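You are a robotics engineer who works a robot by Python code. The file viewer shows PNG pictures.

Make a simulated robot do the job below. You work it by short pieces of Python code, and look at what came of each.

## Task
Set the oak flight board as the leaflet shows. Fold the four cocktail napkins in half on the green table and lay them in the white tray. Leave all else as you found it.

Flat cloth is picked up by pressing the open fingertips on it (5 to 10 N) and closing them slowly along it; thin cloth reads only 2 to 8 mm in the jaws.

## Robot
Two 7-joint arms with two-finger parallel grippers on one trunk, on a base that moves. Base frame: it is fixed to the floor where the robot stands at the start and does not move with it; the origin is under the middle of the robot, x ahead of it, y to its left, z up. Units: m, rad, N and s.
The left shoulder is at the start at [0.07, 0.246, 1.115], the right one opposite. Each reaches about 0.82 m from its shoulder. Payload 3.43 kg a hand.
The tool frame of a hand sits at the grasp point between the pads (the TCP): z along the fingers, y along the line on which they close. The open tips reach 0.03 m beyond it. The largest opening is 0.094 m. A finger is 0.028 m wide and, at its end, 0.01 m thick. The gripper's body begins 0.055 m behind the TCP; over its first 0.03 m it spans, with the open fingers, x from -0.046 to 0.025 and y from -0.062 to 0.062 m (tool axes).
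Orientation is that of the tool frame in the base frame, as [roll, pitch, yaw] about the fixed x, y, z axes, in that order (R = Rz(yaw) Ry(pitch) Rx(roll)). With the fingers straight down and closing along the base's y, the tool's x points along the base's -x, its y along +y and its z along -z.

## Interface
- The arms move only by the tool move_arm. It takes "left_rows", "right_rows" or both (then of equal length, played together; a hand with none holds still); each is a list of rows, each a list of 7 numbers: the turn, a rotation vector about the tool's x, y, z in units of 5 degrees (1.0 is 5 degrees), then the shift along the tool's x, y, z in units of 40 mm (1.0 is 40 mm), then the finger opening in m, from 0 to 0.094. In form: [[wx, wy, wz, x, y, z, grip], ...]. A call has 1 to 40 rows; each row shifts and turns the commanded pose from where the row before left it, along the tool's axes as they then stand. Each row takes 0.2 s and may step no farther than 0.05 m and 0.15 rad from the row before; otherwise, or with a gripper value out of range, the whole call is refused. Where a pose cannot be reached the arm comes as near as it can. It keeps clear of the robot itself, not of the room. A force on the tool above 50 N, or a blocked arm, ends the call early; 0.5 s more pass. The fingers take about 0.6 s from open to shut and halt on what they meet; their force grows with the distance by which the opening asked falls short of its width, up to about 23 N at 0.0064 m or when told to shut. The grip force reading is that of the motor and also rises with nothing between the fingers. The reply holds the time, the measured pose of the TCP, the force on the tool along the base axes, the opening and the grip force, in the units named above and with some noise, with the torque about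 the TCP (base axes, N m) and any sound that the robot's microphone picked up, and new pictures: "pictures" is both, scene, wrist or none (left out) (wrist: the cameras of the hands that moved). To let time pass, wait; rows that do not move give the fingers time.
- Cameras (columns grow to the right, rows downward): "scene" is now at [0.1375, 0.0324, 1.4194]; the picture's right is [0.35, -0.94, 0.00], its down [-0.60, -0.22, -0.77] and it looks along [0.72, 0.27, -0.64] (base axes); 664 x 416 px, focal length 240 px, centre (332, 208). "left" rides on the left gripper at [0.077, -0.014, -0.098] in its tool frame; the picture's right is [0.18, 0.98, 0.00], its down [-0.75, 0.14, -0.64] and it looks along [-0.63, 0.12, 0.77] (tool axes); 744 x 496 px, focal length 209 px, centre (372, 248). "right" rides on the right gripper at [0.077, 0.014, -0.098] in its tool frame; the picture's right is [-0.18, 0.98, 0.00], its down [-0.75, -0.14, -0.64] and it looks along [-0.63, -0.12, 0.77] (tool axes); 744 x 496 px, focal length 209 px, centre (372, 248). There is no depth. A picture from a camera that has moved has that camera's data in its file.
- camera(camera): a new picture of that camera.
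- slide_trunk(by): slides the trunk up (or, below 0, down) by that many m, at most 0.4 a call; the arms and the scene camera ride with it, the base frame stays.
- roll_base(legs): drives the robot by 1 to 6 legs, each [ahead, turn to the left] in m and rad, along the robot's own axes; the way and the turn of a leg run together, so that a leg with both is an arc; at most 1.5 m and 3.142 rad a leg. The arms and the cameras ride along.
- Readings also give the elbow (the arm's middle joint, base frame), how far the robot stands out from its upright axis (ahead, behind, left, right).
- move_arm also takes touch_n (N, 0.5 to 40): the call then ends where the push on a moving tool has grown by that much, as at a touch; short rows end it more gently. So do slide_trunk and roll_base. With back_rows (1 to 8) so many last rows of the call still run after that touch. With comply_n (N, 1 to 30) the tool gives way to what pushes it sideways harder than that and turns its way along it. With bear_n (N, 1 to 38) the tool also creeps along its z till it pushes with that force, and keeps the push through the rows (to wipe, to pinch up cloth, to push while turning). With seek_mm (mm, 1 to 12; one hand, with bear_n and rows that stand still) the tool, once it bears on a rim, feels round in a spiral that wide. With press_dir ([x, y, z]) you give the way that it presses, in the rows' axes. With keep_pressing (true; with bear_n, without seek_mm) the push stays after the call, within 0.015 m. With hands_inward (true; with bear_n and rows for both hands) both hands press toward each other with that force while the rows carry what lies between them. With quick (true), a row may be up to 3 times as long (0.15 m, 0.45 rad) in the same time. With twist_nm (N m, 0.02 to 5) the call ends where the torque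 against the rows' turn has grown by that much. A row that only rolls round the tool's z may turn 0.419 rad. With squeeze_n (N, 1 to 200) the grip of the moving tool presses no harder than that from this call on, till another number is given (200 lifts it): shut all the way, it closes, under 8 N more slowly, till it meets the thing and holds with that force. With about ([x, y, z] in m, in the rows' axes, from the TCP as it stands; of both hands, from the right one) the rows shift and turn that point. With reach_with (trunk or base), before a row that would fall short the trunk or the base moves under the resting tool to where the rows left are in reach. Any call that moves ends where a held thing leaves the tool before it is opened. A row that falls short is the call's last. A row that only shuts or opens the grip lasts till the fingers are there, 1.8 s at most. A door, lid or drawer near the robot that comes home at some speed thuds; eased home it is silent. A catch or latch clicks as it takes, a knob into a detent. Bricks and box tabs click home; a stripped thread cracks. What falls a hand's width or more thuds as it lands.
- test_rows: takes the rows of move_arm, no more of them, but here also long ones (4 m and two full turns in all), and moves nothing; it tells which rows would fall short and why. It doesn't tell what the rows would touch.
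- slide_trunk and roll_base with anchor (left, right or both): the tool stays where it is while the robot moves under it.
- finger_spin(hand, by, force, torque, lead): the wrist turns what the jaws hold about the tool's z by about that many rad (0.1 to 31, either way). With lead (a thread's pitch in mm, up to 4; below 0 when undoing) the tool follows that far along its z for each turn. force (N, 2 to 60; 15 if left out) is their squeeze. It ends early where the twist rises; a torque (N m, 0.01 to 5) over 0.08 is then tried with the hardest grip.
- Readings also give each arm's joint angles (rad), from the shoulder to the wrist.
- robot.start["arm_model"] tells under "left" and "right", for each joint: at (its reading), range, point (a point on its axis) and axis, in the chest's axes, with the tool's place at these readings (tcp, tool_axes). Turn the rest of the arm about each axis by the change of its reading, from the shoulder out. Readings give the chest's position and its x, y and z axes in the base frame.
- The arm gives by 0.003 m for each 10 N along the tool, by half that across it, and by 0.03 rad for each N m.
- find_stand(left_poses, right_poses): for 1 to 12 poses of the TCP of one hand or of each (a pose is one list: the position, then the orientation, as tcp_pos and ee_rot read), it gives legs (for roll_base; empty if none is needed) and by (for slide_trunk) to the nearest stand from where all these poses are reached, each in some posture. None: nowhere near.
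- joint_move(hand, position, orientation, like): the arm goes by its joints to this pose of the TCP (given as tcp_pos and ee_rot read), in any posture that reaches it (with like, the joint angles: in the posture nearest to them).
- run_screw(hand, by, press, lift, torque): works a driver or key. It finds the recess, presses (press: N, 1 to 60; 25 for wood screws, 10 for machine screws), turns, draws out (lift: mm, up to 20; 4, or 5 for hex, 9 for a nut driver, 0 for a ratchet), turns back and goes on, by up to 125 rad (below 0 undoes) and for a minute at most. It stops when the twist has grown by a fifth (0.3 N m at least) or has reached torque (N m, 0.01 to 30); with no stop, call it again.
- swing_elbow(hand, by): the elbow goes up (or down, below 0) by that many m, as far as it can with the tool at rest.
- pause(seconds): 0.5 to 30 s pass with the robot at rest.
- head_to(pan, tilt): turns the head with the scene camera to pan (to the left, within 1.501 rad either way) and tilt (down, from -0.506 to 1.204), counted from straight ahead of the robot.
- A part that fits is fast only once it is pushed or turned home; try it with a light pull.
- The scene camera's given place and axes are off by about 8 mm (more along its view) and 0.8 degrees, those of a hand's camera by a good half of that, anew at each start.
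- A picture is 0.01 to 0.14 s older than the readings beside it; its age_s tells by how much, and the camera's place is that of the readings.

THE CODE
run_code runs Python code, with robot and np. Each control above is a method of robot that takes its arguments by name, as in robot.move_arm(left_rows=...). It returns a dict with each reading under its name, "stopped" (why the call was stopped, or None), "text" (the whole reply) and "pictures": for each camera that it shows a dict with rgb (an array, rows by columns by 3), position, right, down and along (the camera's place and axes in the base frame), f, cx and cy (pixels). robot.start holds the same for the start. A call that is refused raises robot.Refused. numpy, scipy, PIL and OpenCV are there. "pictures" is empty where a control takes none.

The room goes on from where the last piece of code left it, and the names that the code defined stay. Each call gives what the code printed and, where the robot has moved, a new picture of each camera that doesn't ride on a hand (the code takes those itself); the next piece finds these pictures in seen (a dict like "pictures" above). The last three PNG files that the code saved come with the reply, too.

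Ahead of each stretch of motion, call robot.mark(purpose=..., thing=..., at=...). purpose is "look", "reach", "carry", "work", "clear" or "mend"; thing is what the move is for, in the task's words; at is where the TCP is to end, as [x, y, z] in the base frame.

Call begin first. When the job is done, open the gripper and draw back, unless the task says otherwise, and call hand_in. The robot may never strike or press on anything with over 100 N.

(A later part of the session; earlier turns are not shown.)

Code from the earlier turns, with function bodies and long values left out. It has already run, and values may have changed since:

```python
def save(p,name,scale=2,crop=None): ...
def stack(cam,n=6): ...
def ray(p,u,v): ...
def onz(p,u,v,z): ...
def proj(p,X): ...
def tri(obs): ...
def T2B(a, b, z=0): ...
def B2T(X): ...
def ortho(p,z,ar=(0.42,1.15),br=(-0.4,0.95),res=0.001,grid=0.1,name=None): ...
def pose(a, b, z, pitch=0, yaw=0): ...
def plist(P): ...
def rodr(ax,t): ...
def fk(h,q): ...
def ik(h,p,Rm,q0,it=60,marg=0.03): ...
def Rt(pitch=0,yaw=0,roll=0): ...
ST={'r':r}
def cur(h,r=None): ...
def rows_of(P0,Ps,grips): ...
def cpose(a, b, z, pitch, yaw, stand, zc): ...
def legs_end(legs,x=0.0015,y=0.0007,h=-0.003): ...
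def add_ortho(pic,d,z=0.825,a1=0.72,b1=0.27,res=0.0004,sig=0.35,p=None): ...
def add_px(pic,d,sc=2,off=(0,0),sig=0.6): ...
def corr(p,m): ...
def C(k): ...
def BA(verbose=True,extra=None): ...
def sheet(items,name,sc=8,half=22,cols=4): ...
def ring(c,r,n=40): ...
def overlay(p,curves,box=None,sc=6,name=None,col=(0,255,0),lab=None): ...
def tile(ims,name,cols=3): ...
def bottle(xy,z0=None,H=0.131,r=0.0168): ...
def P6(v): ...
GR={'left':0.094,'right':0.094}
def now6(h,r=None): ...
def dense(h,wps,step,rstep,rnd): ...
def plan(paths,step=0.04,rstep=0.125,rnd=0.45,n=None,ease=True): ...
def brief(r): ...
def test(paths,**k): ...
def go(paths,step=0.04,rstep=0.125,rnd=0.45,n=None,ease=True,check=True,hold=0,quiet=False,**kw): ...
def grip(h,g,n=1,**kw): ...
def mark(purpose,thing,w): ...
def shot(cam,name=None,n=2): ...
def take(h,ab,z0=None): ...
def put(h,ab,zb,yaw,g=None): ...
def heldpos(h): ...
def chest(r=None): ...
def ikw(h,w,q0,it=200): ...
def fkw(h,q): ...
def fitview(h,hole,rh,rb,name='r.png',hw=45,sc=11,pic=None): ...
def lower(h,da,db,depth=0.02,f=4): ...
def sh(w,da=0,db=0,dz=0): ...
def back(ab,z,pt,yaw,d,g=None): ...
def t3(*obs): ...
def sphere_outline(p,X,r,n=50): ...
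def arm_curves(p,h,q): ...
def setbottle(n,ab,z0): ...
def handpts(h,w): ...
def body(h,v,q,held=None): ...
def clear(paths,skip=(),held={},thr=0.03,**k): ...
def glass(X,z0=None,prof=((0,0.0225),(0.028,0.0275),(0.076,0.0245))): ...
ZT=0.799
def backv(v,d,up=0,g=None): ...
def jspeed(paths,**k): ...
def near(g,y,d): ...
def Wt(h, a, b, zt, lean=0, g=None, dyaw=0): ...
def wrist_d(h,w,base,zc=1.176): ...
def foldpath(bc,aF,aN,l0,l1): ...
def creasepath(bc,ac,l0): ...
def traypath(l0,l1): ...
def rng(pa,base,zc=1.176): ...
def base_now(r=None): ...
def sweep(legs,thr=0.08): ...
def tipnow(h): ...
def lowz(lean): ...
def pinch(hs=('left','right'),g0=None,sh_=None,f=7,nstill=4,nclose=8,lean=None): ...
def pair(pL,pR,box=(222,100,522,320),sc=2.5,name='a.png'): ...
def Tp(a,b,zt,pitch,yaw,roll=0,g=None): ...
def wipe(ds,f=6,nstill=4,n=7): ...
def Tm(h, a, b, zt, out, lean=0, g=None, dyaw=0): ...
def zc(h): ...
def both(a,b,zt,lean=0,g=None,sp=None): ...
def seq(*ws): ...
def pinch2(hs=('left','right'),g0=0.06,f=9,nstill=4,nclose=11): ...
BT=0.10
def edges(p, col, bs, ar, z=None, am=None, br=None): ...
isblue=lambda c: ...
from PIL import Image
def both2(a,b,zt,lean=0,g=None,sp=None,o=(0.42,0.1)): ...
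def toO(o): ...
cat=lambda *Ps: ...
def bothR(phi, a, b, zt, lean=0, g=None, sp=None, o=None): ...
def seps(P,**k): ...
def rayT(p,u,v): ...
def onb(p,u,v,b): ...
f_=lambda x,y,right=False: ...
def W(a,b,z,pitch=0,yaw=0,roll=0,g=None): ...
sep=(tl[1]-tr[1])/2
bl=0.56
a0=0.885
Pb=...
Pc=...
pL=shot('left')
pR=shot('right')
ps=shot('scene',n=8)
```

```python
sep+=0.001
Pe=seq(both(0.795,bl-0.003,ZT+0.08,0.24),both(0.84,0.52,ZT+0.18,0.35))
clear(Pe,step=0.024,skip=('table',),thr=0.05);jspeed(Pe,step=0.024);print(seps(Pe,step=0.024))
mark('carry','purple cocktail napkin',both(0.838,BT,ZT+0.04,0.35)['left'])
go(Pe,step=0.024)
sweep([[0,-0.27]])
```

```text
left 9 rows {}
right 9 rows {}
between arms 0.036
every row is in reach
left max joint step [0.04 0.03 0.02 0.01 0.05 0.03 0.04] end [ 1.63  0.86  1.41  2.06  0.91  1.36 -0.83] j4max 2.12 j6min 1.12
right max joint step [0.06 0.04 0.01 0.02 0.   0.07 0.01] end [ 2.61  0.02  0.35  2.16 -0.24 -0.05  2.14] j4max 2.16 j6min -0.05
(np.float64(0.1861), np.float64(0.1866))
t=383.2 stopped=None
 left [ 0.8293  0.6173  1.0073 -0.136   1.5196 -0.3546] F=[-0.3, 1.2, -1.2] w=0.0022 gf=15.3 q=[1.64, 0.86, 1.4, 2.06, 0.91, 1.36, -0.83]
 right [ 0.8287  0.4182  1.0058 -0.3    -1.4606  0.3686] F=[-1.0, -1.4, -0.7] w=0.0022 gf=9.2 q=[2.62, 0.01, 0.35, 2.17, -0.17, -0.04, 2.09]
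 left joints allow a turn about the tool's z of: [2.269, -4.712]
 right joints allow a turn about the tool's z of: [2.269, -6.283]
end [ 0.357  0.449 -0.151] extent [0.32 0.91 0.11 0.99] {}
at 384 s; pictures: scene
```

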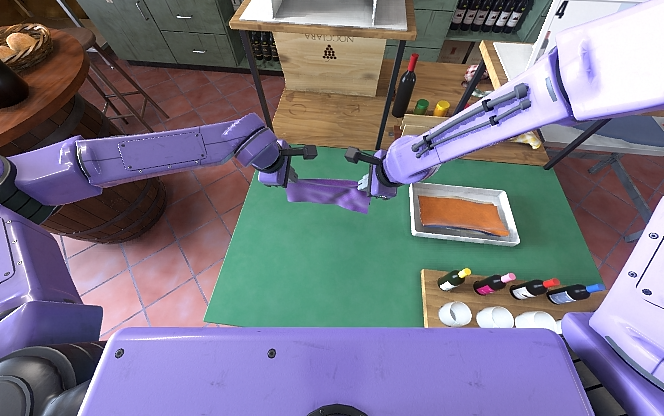

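```python
r=robot.roll_base(legs=[[0,-0.27]]);ST['r']=r;brief(r);print(r['stopped'],base_now())
print(tipnow('left'),tipnow('right'))
Pe=seq(both(0.855,0.27,ZT+0.182,0.55),both(0.89,BT+0.01,ZT+0.175,0.65),both(0.948,BT-0.002,ZT+0.146,0.67))
Pf=seq(both(0.937,BT-0.003,ZT+0.12,0.62),both(0.893,BT-0.003,ZT+0.076,0.52),both(0.836,BT-0.003,ZT+0.038,0.45))
clear(cat(Pe,Pf),step=0.022,skip=('table',),thr=0.05);jspeed(cat(Pe,Pf),step=0.022);print(seps(Pe,step=0.022),2*sep)
ps=shot('scene',n=8)
Image.fromarray(np.asarray(ps['rgb']).astype('uint8')[150:235,272:472]).resize((1400,595),Image.BICUBIC).save('c.png')
```

```text
t=386.6 stopped=None
 left [ 0.8573  0.4857  1.0066 -0.138   1.2496 -0.3566] F=[-0.2, 0.5, -1.0] w=0.0022 gf=15.0 q=[1.64, 0.86, 1.4, 2.06, 0.91, 1.36, -0.83]
 right [ 0.804   0.2936  1.006  -0.3    -1.7296  0.3686] F=[-1.4, -1.2, -0.4] w=0.0022 gf=8.8 q=[2.62, 0.01, 0.35, 2.17, -0.17, -0.04, 2.09]
None (np.float64(0.3567242667407858), np.float64(0.4488779539231669), np.float64(-0.15077678861712918))
[0.866  0.4787 0.9788] [0.816  0.3001 0.9793]
left 25 rows {'trayF': (0.022, 24, 'hand'), 'trayL': (0.041, 24, 'hand'), 'yelneck': (0.046, 24, 'hand')}
right 25 rows {'trayF': (0.02, 24, 'hand'), 'trayR': (0.039, 24, 'hand'), 'redneck': (0.046, 24, 'hand')}
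between arms 0.027
every row is in reach
left max joint step [0.04 0.09 0.01 0.11 0.08 0.05 0.12] end [ 1.27 -0.26  1.32  1.07  0.52  1.37 -0.28] j4max 2.06 j6min 1.32
right max joint step [0.12 0.11 0.1  0.09 0.07 0.05 0.07] end [ 1.97  1.07  0.43  1.58 -0.51 -0.47  1.18] j4max 2.17 j6min -0.53
(np.float64(0.179), np.float64(0.1861)) 0.18614444987620837
at 387 s; pictures: scene, c.png
```

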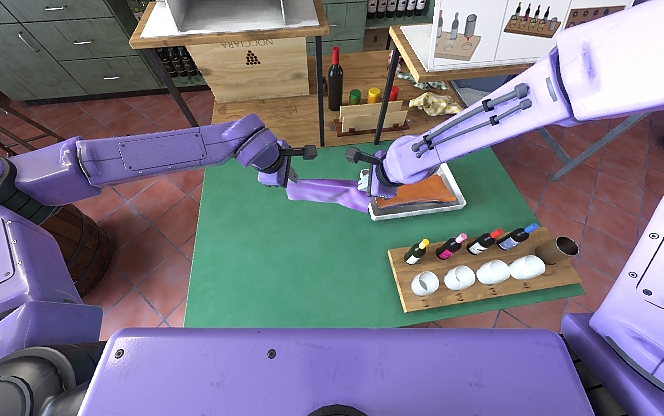

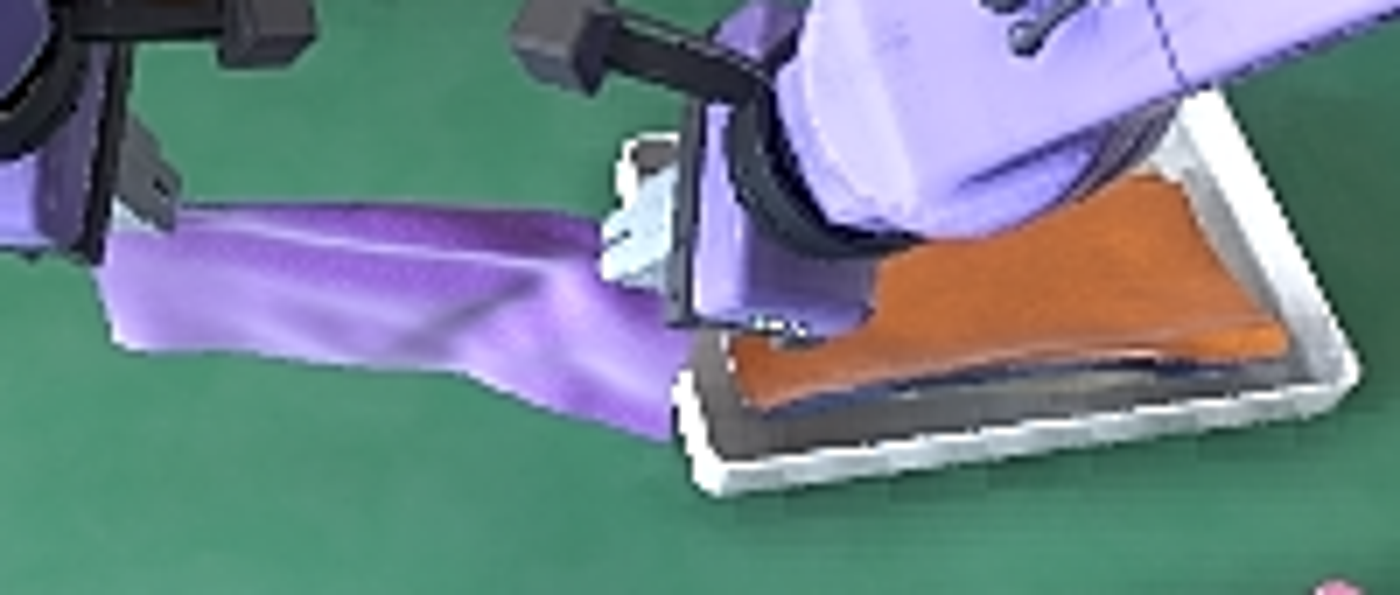

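```python
go(Pe,step=0.022)
pL=shot('left');pR=shot('right')
ortho(pL,ZT+0.02,ar=(0.78,1.05),br=(-0.08,0.3),res=0.0006,grid=0.05,name='a.png')
ortho(pR,ZT+0.02,ar=(0.78,1.05),br=(-0.08,0.3),res=0.0006,grid=0.05,name='b.png')
clear(Pf,step=0.016,skip=('table',),thr=0.05)
```

```text
t=390.7 stopped=None
 left [ 0.9287  0.1947  0.9678 -0.117   1.4716 -0.6776] F=[-0.3, 0.5, -1.2] w=0.0021 gf=14.4 q=[1.47, -0.27, 1.36, 0.93, 0.55, 1.32, -0.41]
 right [ 0.9293 -0.0046  0.9668 -0.25   -1.3716  0.6946] F=[-1.9, -1.9, 0.0] w=0.0022 gf=8.9 q=[2.0, 0.98, 0.61, 1.42, -0.4, -0.51, 1.14]
 left joints allow a turn about the tool's z of: [2.793, -3.84]
 right joints allow a turn about the tool's z of: [2.793, -4.538]
left 11 rows {'trayF': (0.022, 10, 'hand'), 'trayL': (0.041, 10, 'hand'), 'yelneck': (0.046, 10, 'hand')}
right 11 rows {'trayF': (0.02, 10, 'hand'), 'trayR': (0.039, 10, 'hand'), 'redneck': (0.046, 10, 'hand')}
between arms 0.036
every row is in reach
at 391 s; pictures: scene, a.png, b.png
```

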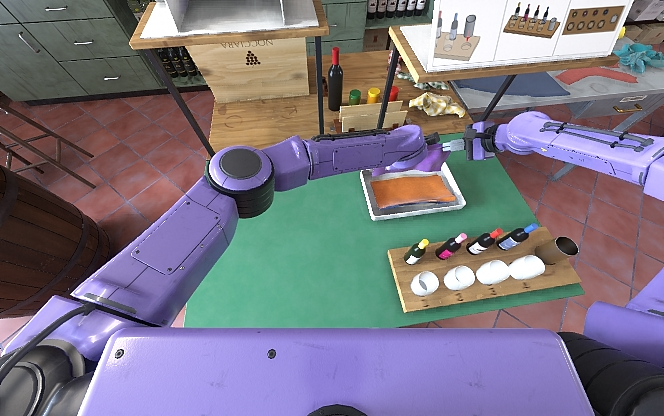

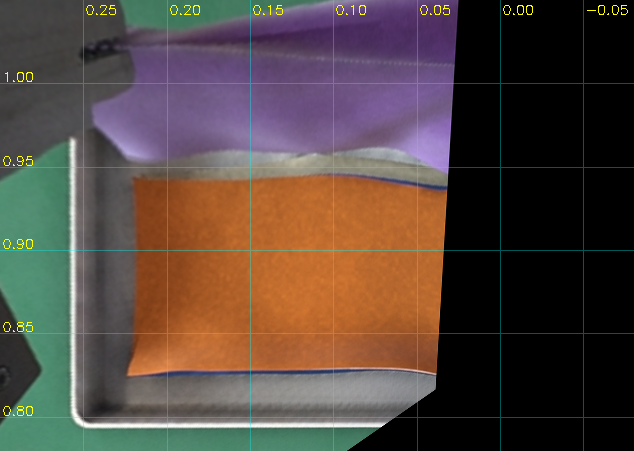

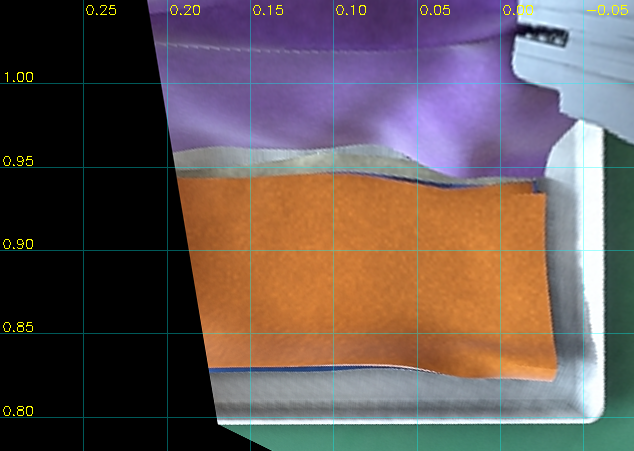

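```python
Pf=seq(both(0.938,BT-0.003,ZT+0.12,0.62),both(0.894,BT-0.003,ZT+0.077,0.52),both(0.836,BT-0.003,ZT+0.04,0.43))
go(Pf,step=0.016)
pL=shot('left');pR=shot('right');pair(pL,pR,box=(222,20,522,320))
```

```text
t=394.1 stopped=None
 left [ 0.8241  0.1939  0.8666 -0.134   1.5166 -0.4296] F=[0.7, 1.0, -0.8] w=0.0021 gf=14.5 q=[1.28, -0.26, 1.33, 1.06, 0.56, 1.37, -0.3]
 right [ 0.8249 -0.0062  0.8654 -0.29   -1.4266  0.4576] F=[-0.7, -0.5, 0.4] w=0.0022 gf=9.0 q=[1.99, 1.06, 0.42, 1.58, -0.49, -0.49, 1.18]
 left joints allow a turn about the tool's z of: [2.967, -3.142]
 right joints allow a turn about the tool's z of: [2.793, -4.538]
at 394 s; pictures: scene, a.png
```

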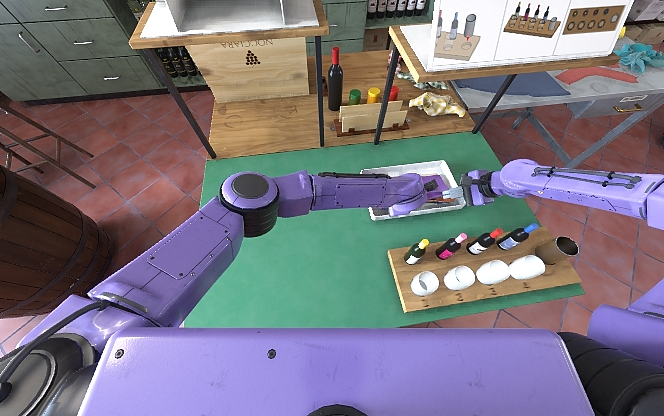

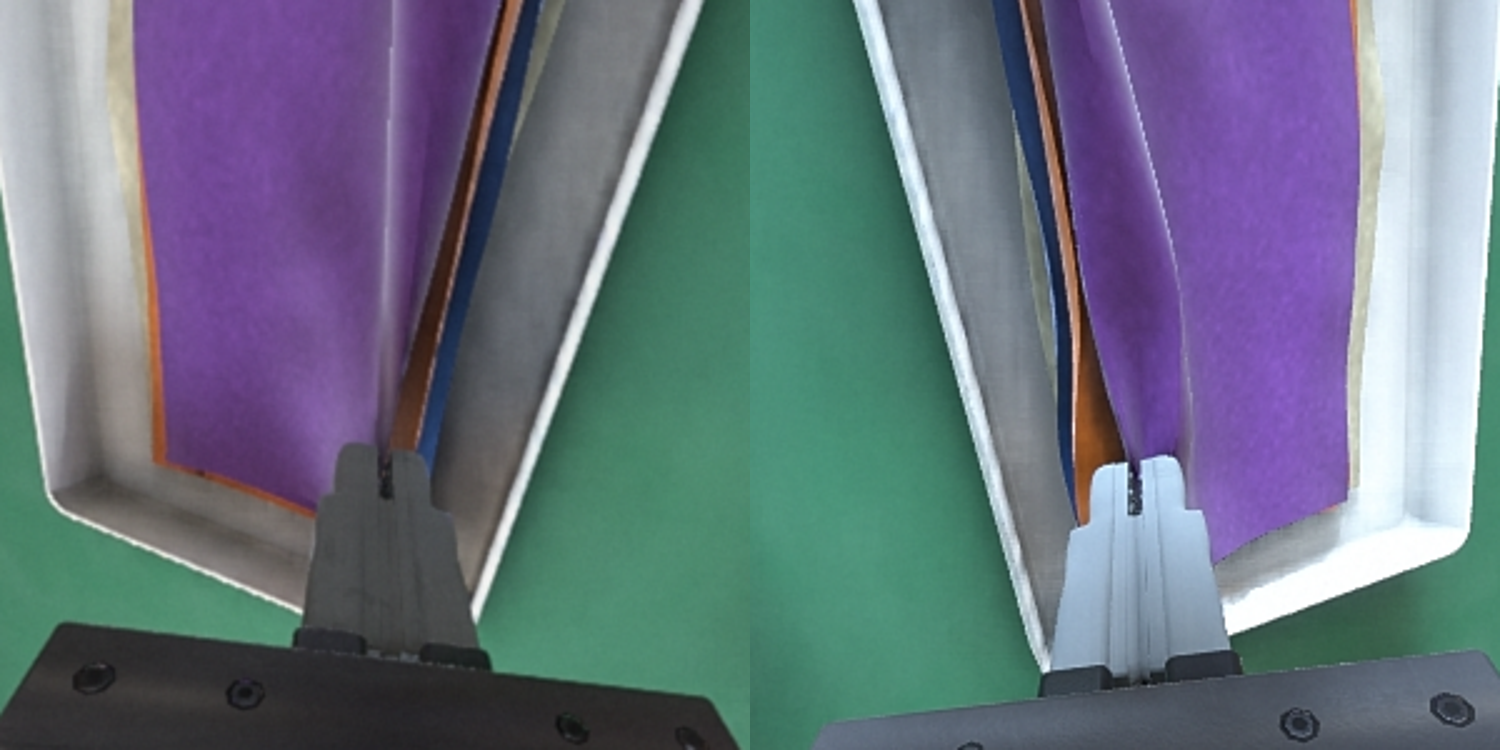

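```python
mark('clear','purple cocktail napkin',both(0.836,BT,ZT+0.075,0.43)['left'])
ST['r']=robot.move_arm(left_rows=[[0]*6+[0.03]],right_rows=[[0]*6+[0.032]]);GR['left']=0.03;GR['right']=0.032
brief(ST['r'])
pL=shot('left',n=4);pR=shot('right',n=4);pair(pL,pR,box=(222,0,522,320))
```

```text
t=394.7 stopped=None
 left [ 0.8243  0.1938  0.8663 -0.134   1.5166 -0.4276] F=[0.4, 1.3, -0.8] w=0.0301 gf=0.1 q=[1.28, -0.26, 1.33, 1.05, 0.56, 1.37, -0.3]
 right [ 0.8254 -0.0066  0.8651 -0.291  -1.4276  0.4466] F=[-1.0, -2.0, 0.0] w=0.0322 gf=0.1 q=[1.99, 1.05, 0.42, 1.57, -0.48, -0.5, 1.18]
 left_mean force: [0.55, 1.28, -0.86]
 right_mean force: [-0.93, -1.21, -0.05]
 left joints allow a turn about the tool's z of: [2.967, -3.142]
 right joints allow a turn about the tool's z of: [2.793, -4.538]
at 395 s; pictures: scene, a.png
```

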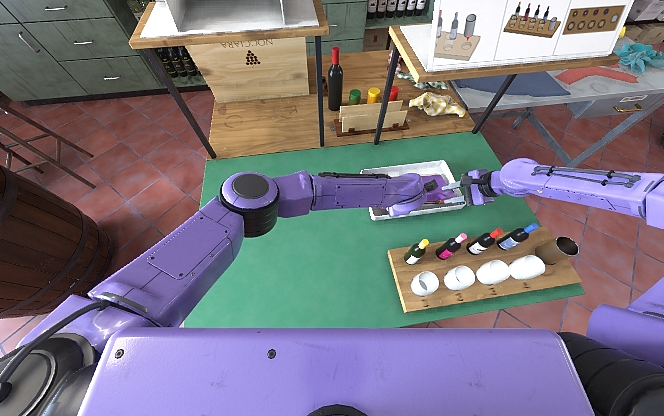

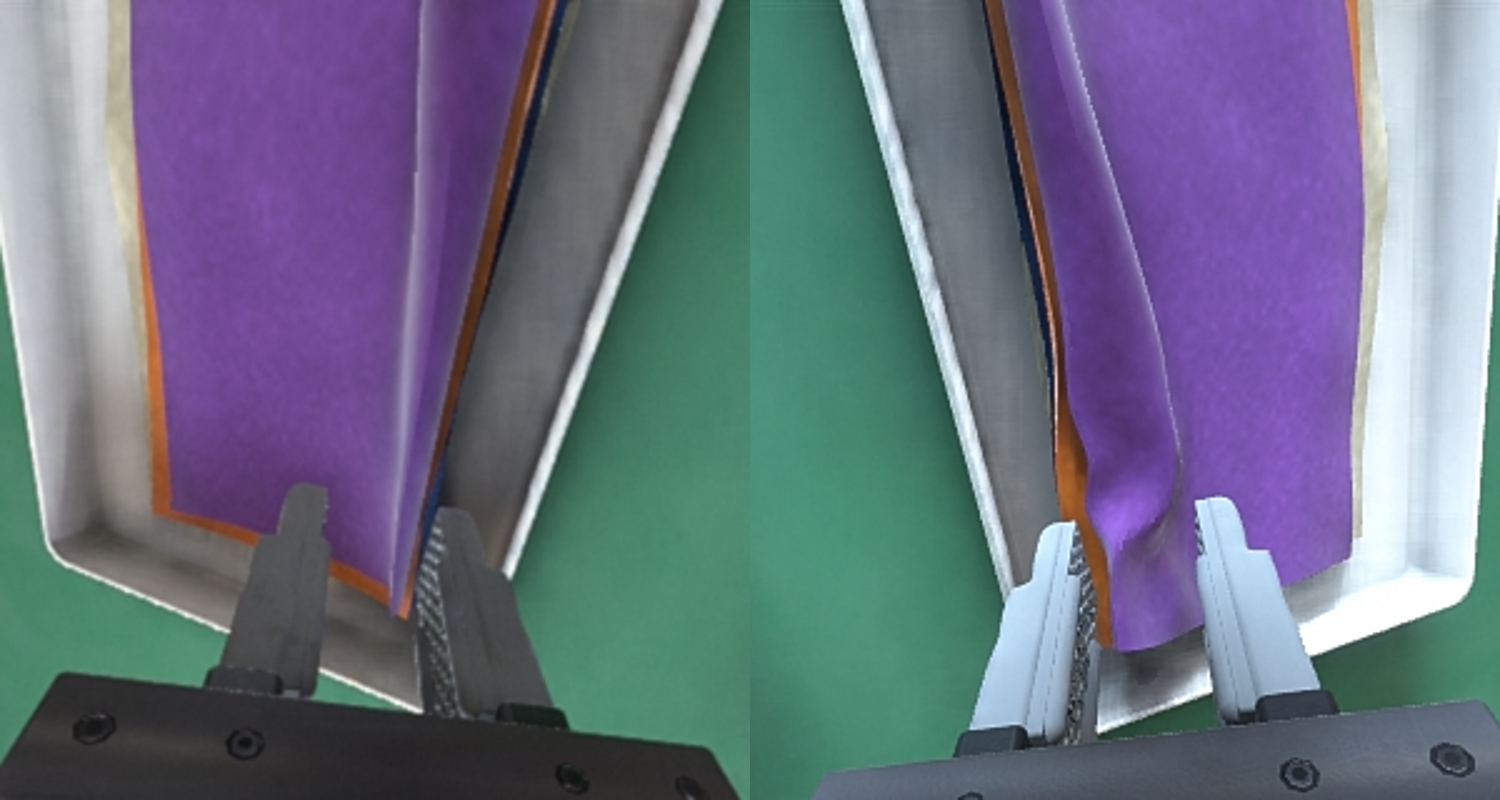

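```python
up=both(0.832,BT-0.003,ZT+0.085,0.43,g=0.034,sp=sep+0.008)
Pg={'left':[up['left'],Tm('left',0.825,0.27,ZT+0.16,0.2,0.42,g=0.06),Tm('left',0.80,0.50,ZT+0.19,0.25,0.35,g=0.08)],
    'right':[up['right'],Tm('right',0.83,-0.04,ZT+0.16,0.32,0.43,g=0.06),Tm('right',0.815,-0.10,ZT+0.21,0.32,0.42,g=0.08)]}
clear(Pg,step=0.035,skip=('table','tray'),thr=0.06);jspeed(Pg,step=0.035)
t=robot.test_rows(**plan(Pg,step=0.035)[0]);assert not any('fall short' in k for k in t)
mark('clear','purple cocktail napkin',Pg['left'][-1])
go(Pg,step=0.035)
ps=shot('scene',n=10)
Image.fromarray(np.asarray(ps['rgb']).astype('uint8')[145:235,340:490]).resize((1350,810),Image.BICUBIC).save('c.png')
pR=shot('right',n=4);pL=shot('left',n=4)
Image.fromarray(np.hstack([pL['rgb'],pR['rgb']]).astype('uint8')).save('a.png')
```

```text
left 13 rows {'yelneck': (0.057, 0, 'hand')}
right 13 rows {'redneck': (0.055, 0, 'hand')}
between arms 0.041
every row is in reach
left max joint step [0.07 0.13 0.02 0.15 0.04 0.05 0.06] end [ 1.59  1.03  1.45  2.36  0.75  1.45 -0.47] j4max 2.36 j6min 1.37
right max joint step [0.09 0.02 0.05 0.03 0.02 0.06 0.04] end [ 2.68  1.21  0.11  1.5  -0.42 -1.1   1.39] j4max 1.65 j6min -1.1
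t=398.2 stopped=None
 left [ 0.7899  0.508   1.0158 -0.236   1.4796 -0.3646] F=[-0.1, 1.2, -1.2] w=0.0792 gf=0.0 q=[1.58, 1.03, 1.46, 2.37, 0.74, 1.44, -0.47]
 right [ 0.802  -0.1091  1.0354 -0.291  -1.4386  0.4446] F=[-1.0, -1.4, 0.1] w=0.0812 gf=0.0 q=[2.7, 1.21, 0.09, 1.51, -0.41, -1.09, 1.38]
 left joints allow a turn about the tool's z of: [3.142, -4.189]
 right joints allow a turn about the tool's z of: [2.443, -4.538]
at 398 s; pictures: scene, c.png, a.png
```

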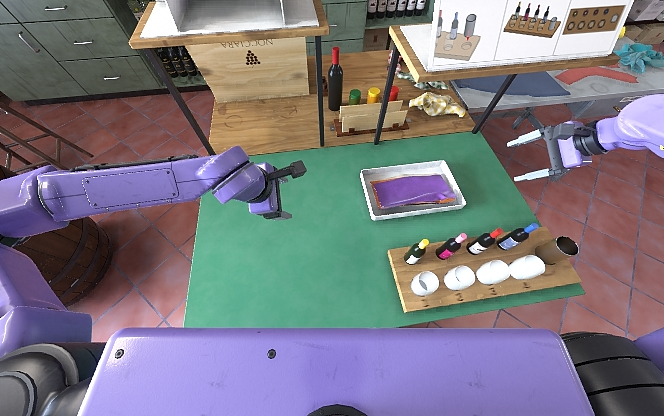

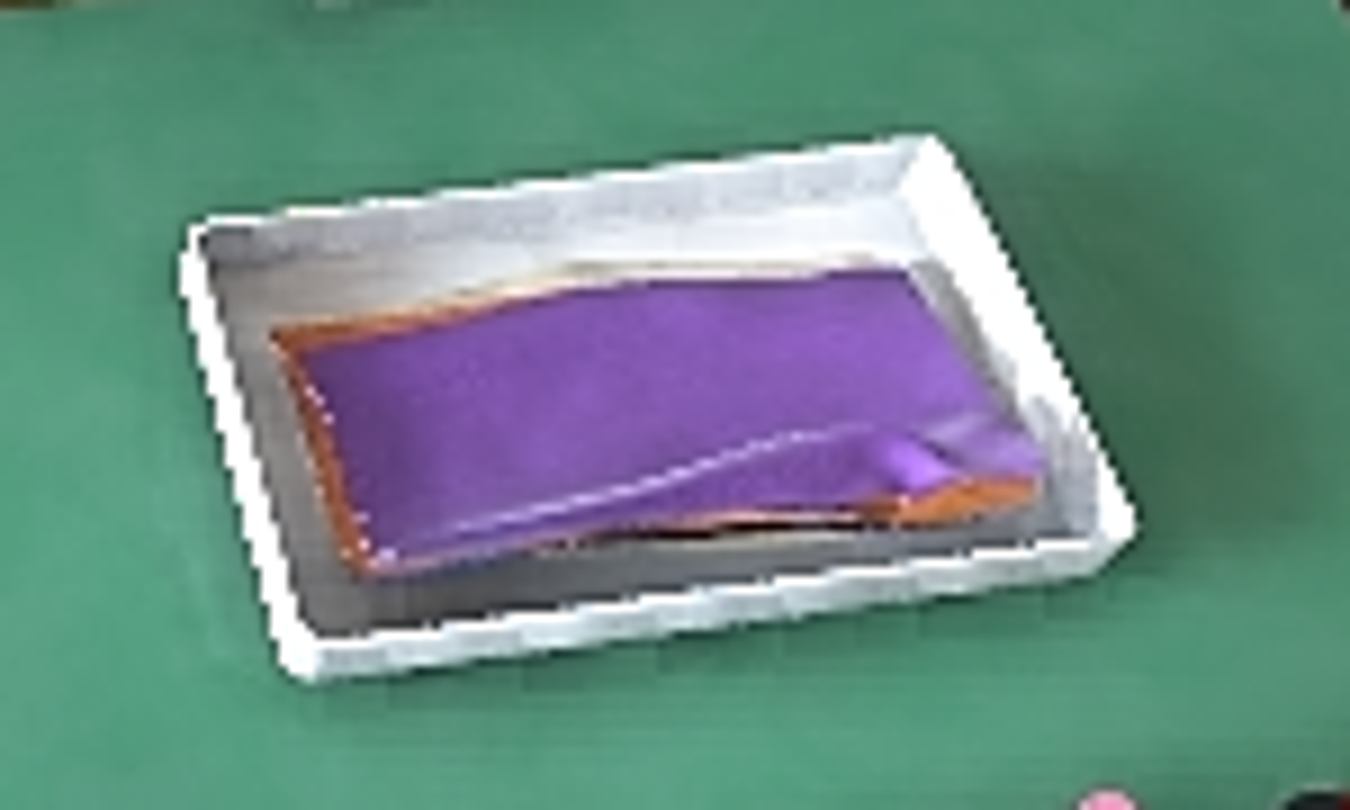

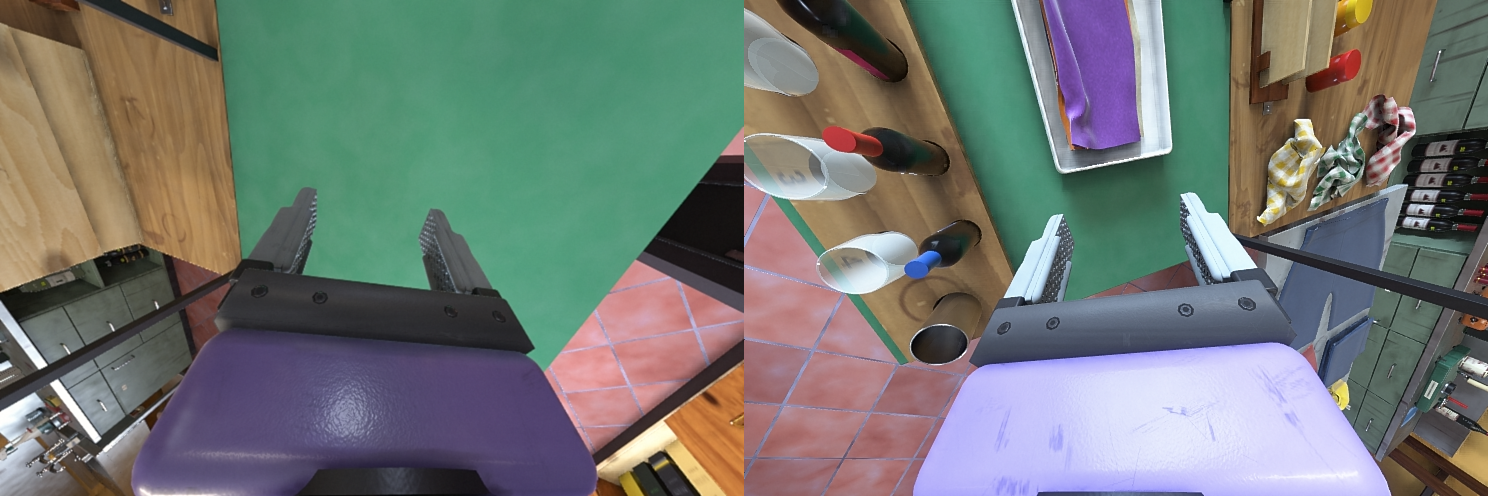

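```python
pR=shot('right',n=8)
Image.fromarray(np.asarray(pR['rgb']).astype('uint8')[0:185,265:440]).resize((875,925),Image.BICUBIC).save('a.png')
def tri(p1,u1,v1,p2,u2,v2):
    o1,d1=rayT(p1,u1,v1);o2,d2=rayT(p2,u2,v2);t_=np.linalg.lstsq(np.c_[d1,-d2],o2-o1,rcond=None)[0];A=o1+d1*t_[0];Bq=o2+d2*t_[1];return (A+Bq)/2-[0,0,ZT],np.linalg.norm(A-Bq)
s_=lambda x,y:(340+x/9-0.44,145+y/9-0.44)
print('ridge',tri(ps,*s_(885,432),pR,343,105))
print('far right corner',tri(ps,*s_(905,268),pR,397,141))
print('near right corner',tri(ps,*s_(1045,470),pR,329,146))
ortho(pR,ZT+0.022,ar=(0.78,1.0),br=(-0.08,0.27),res=0.0005,grid=0.05,name='b.png')
Image.fromarray(np.asarray(ps['rgb']).astype('uint8')[205:325,380:600]).resize((1320,720),Image.BICUBIC).save('c.png')
```

```text
ridge (array([0.8561, 0.0205, 0.0305]), np.float64(0.003487249365727591))
far right corner (array([ 0.943 , -0.0311,  0.0069]), np.float64(0.0027324266549216404))
near right corner (array([ 0.8255, -0.0261,  0.0377]), np.float64(0.0010301116467835297))
at 398 s; pictures: a.png, b.png, c.png
```

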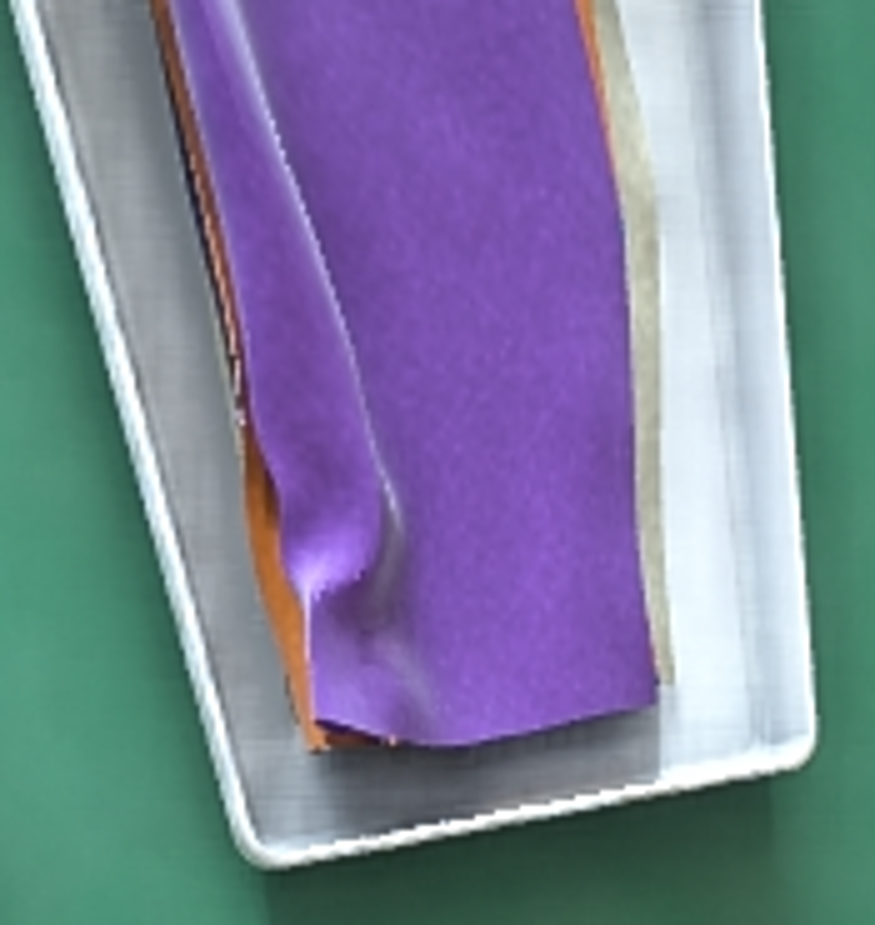

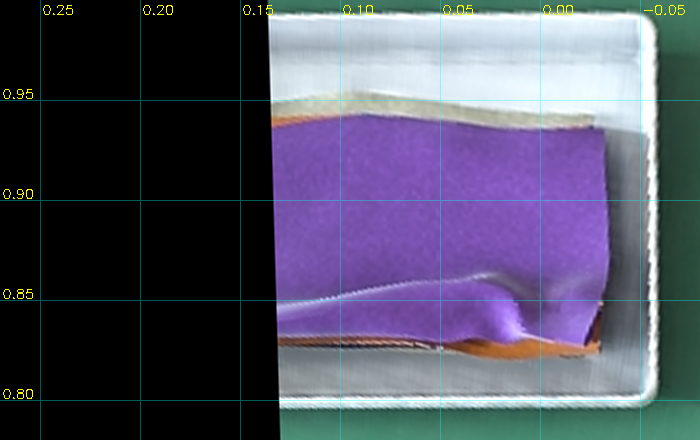

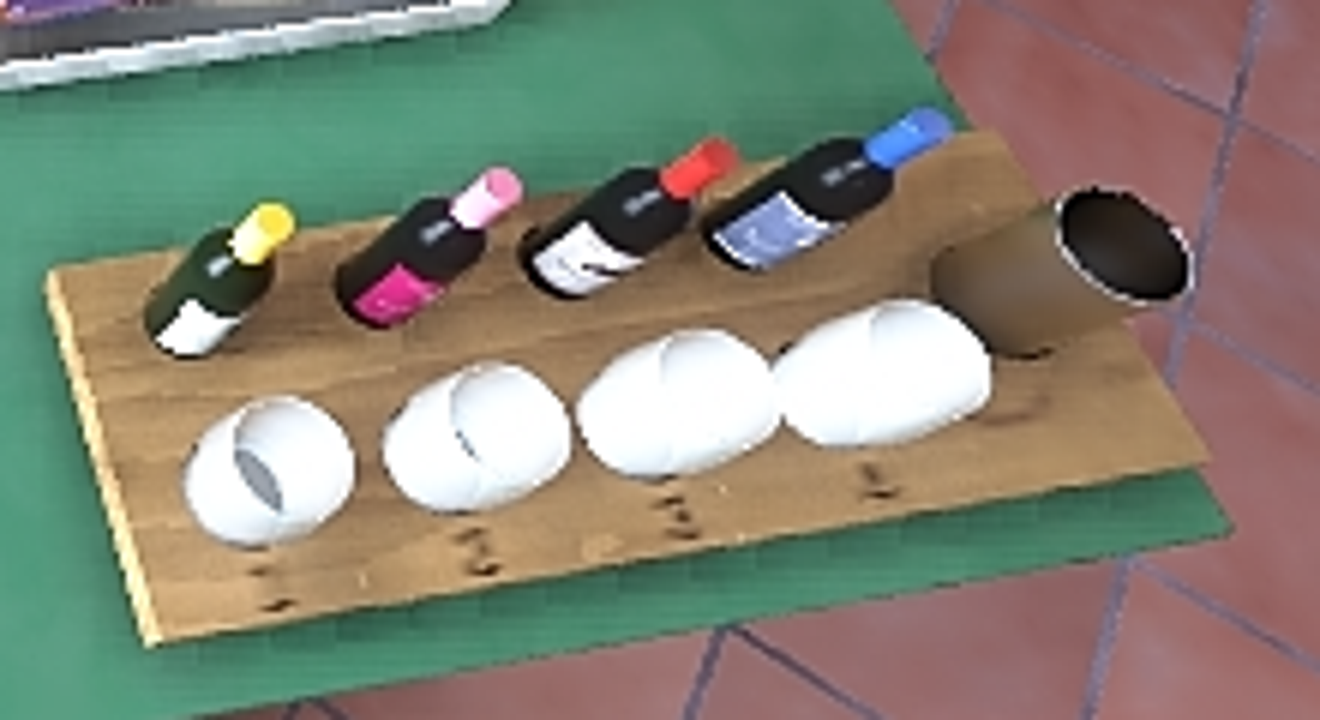

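Request:
hand_in()

```text
Handed in.
```

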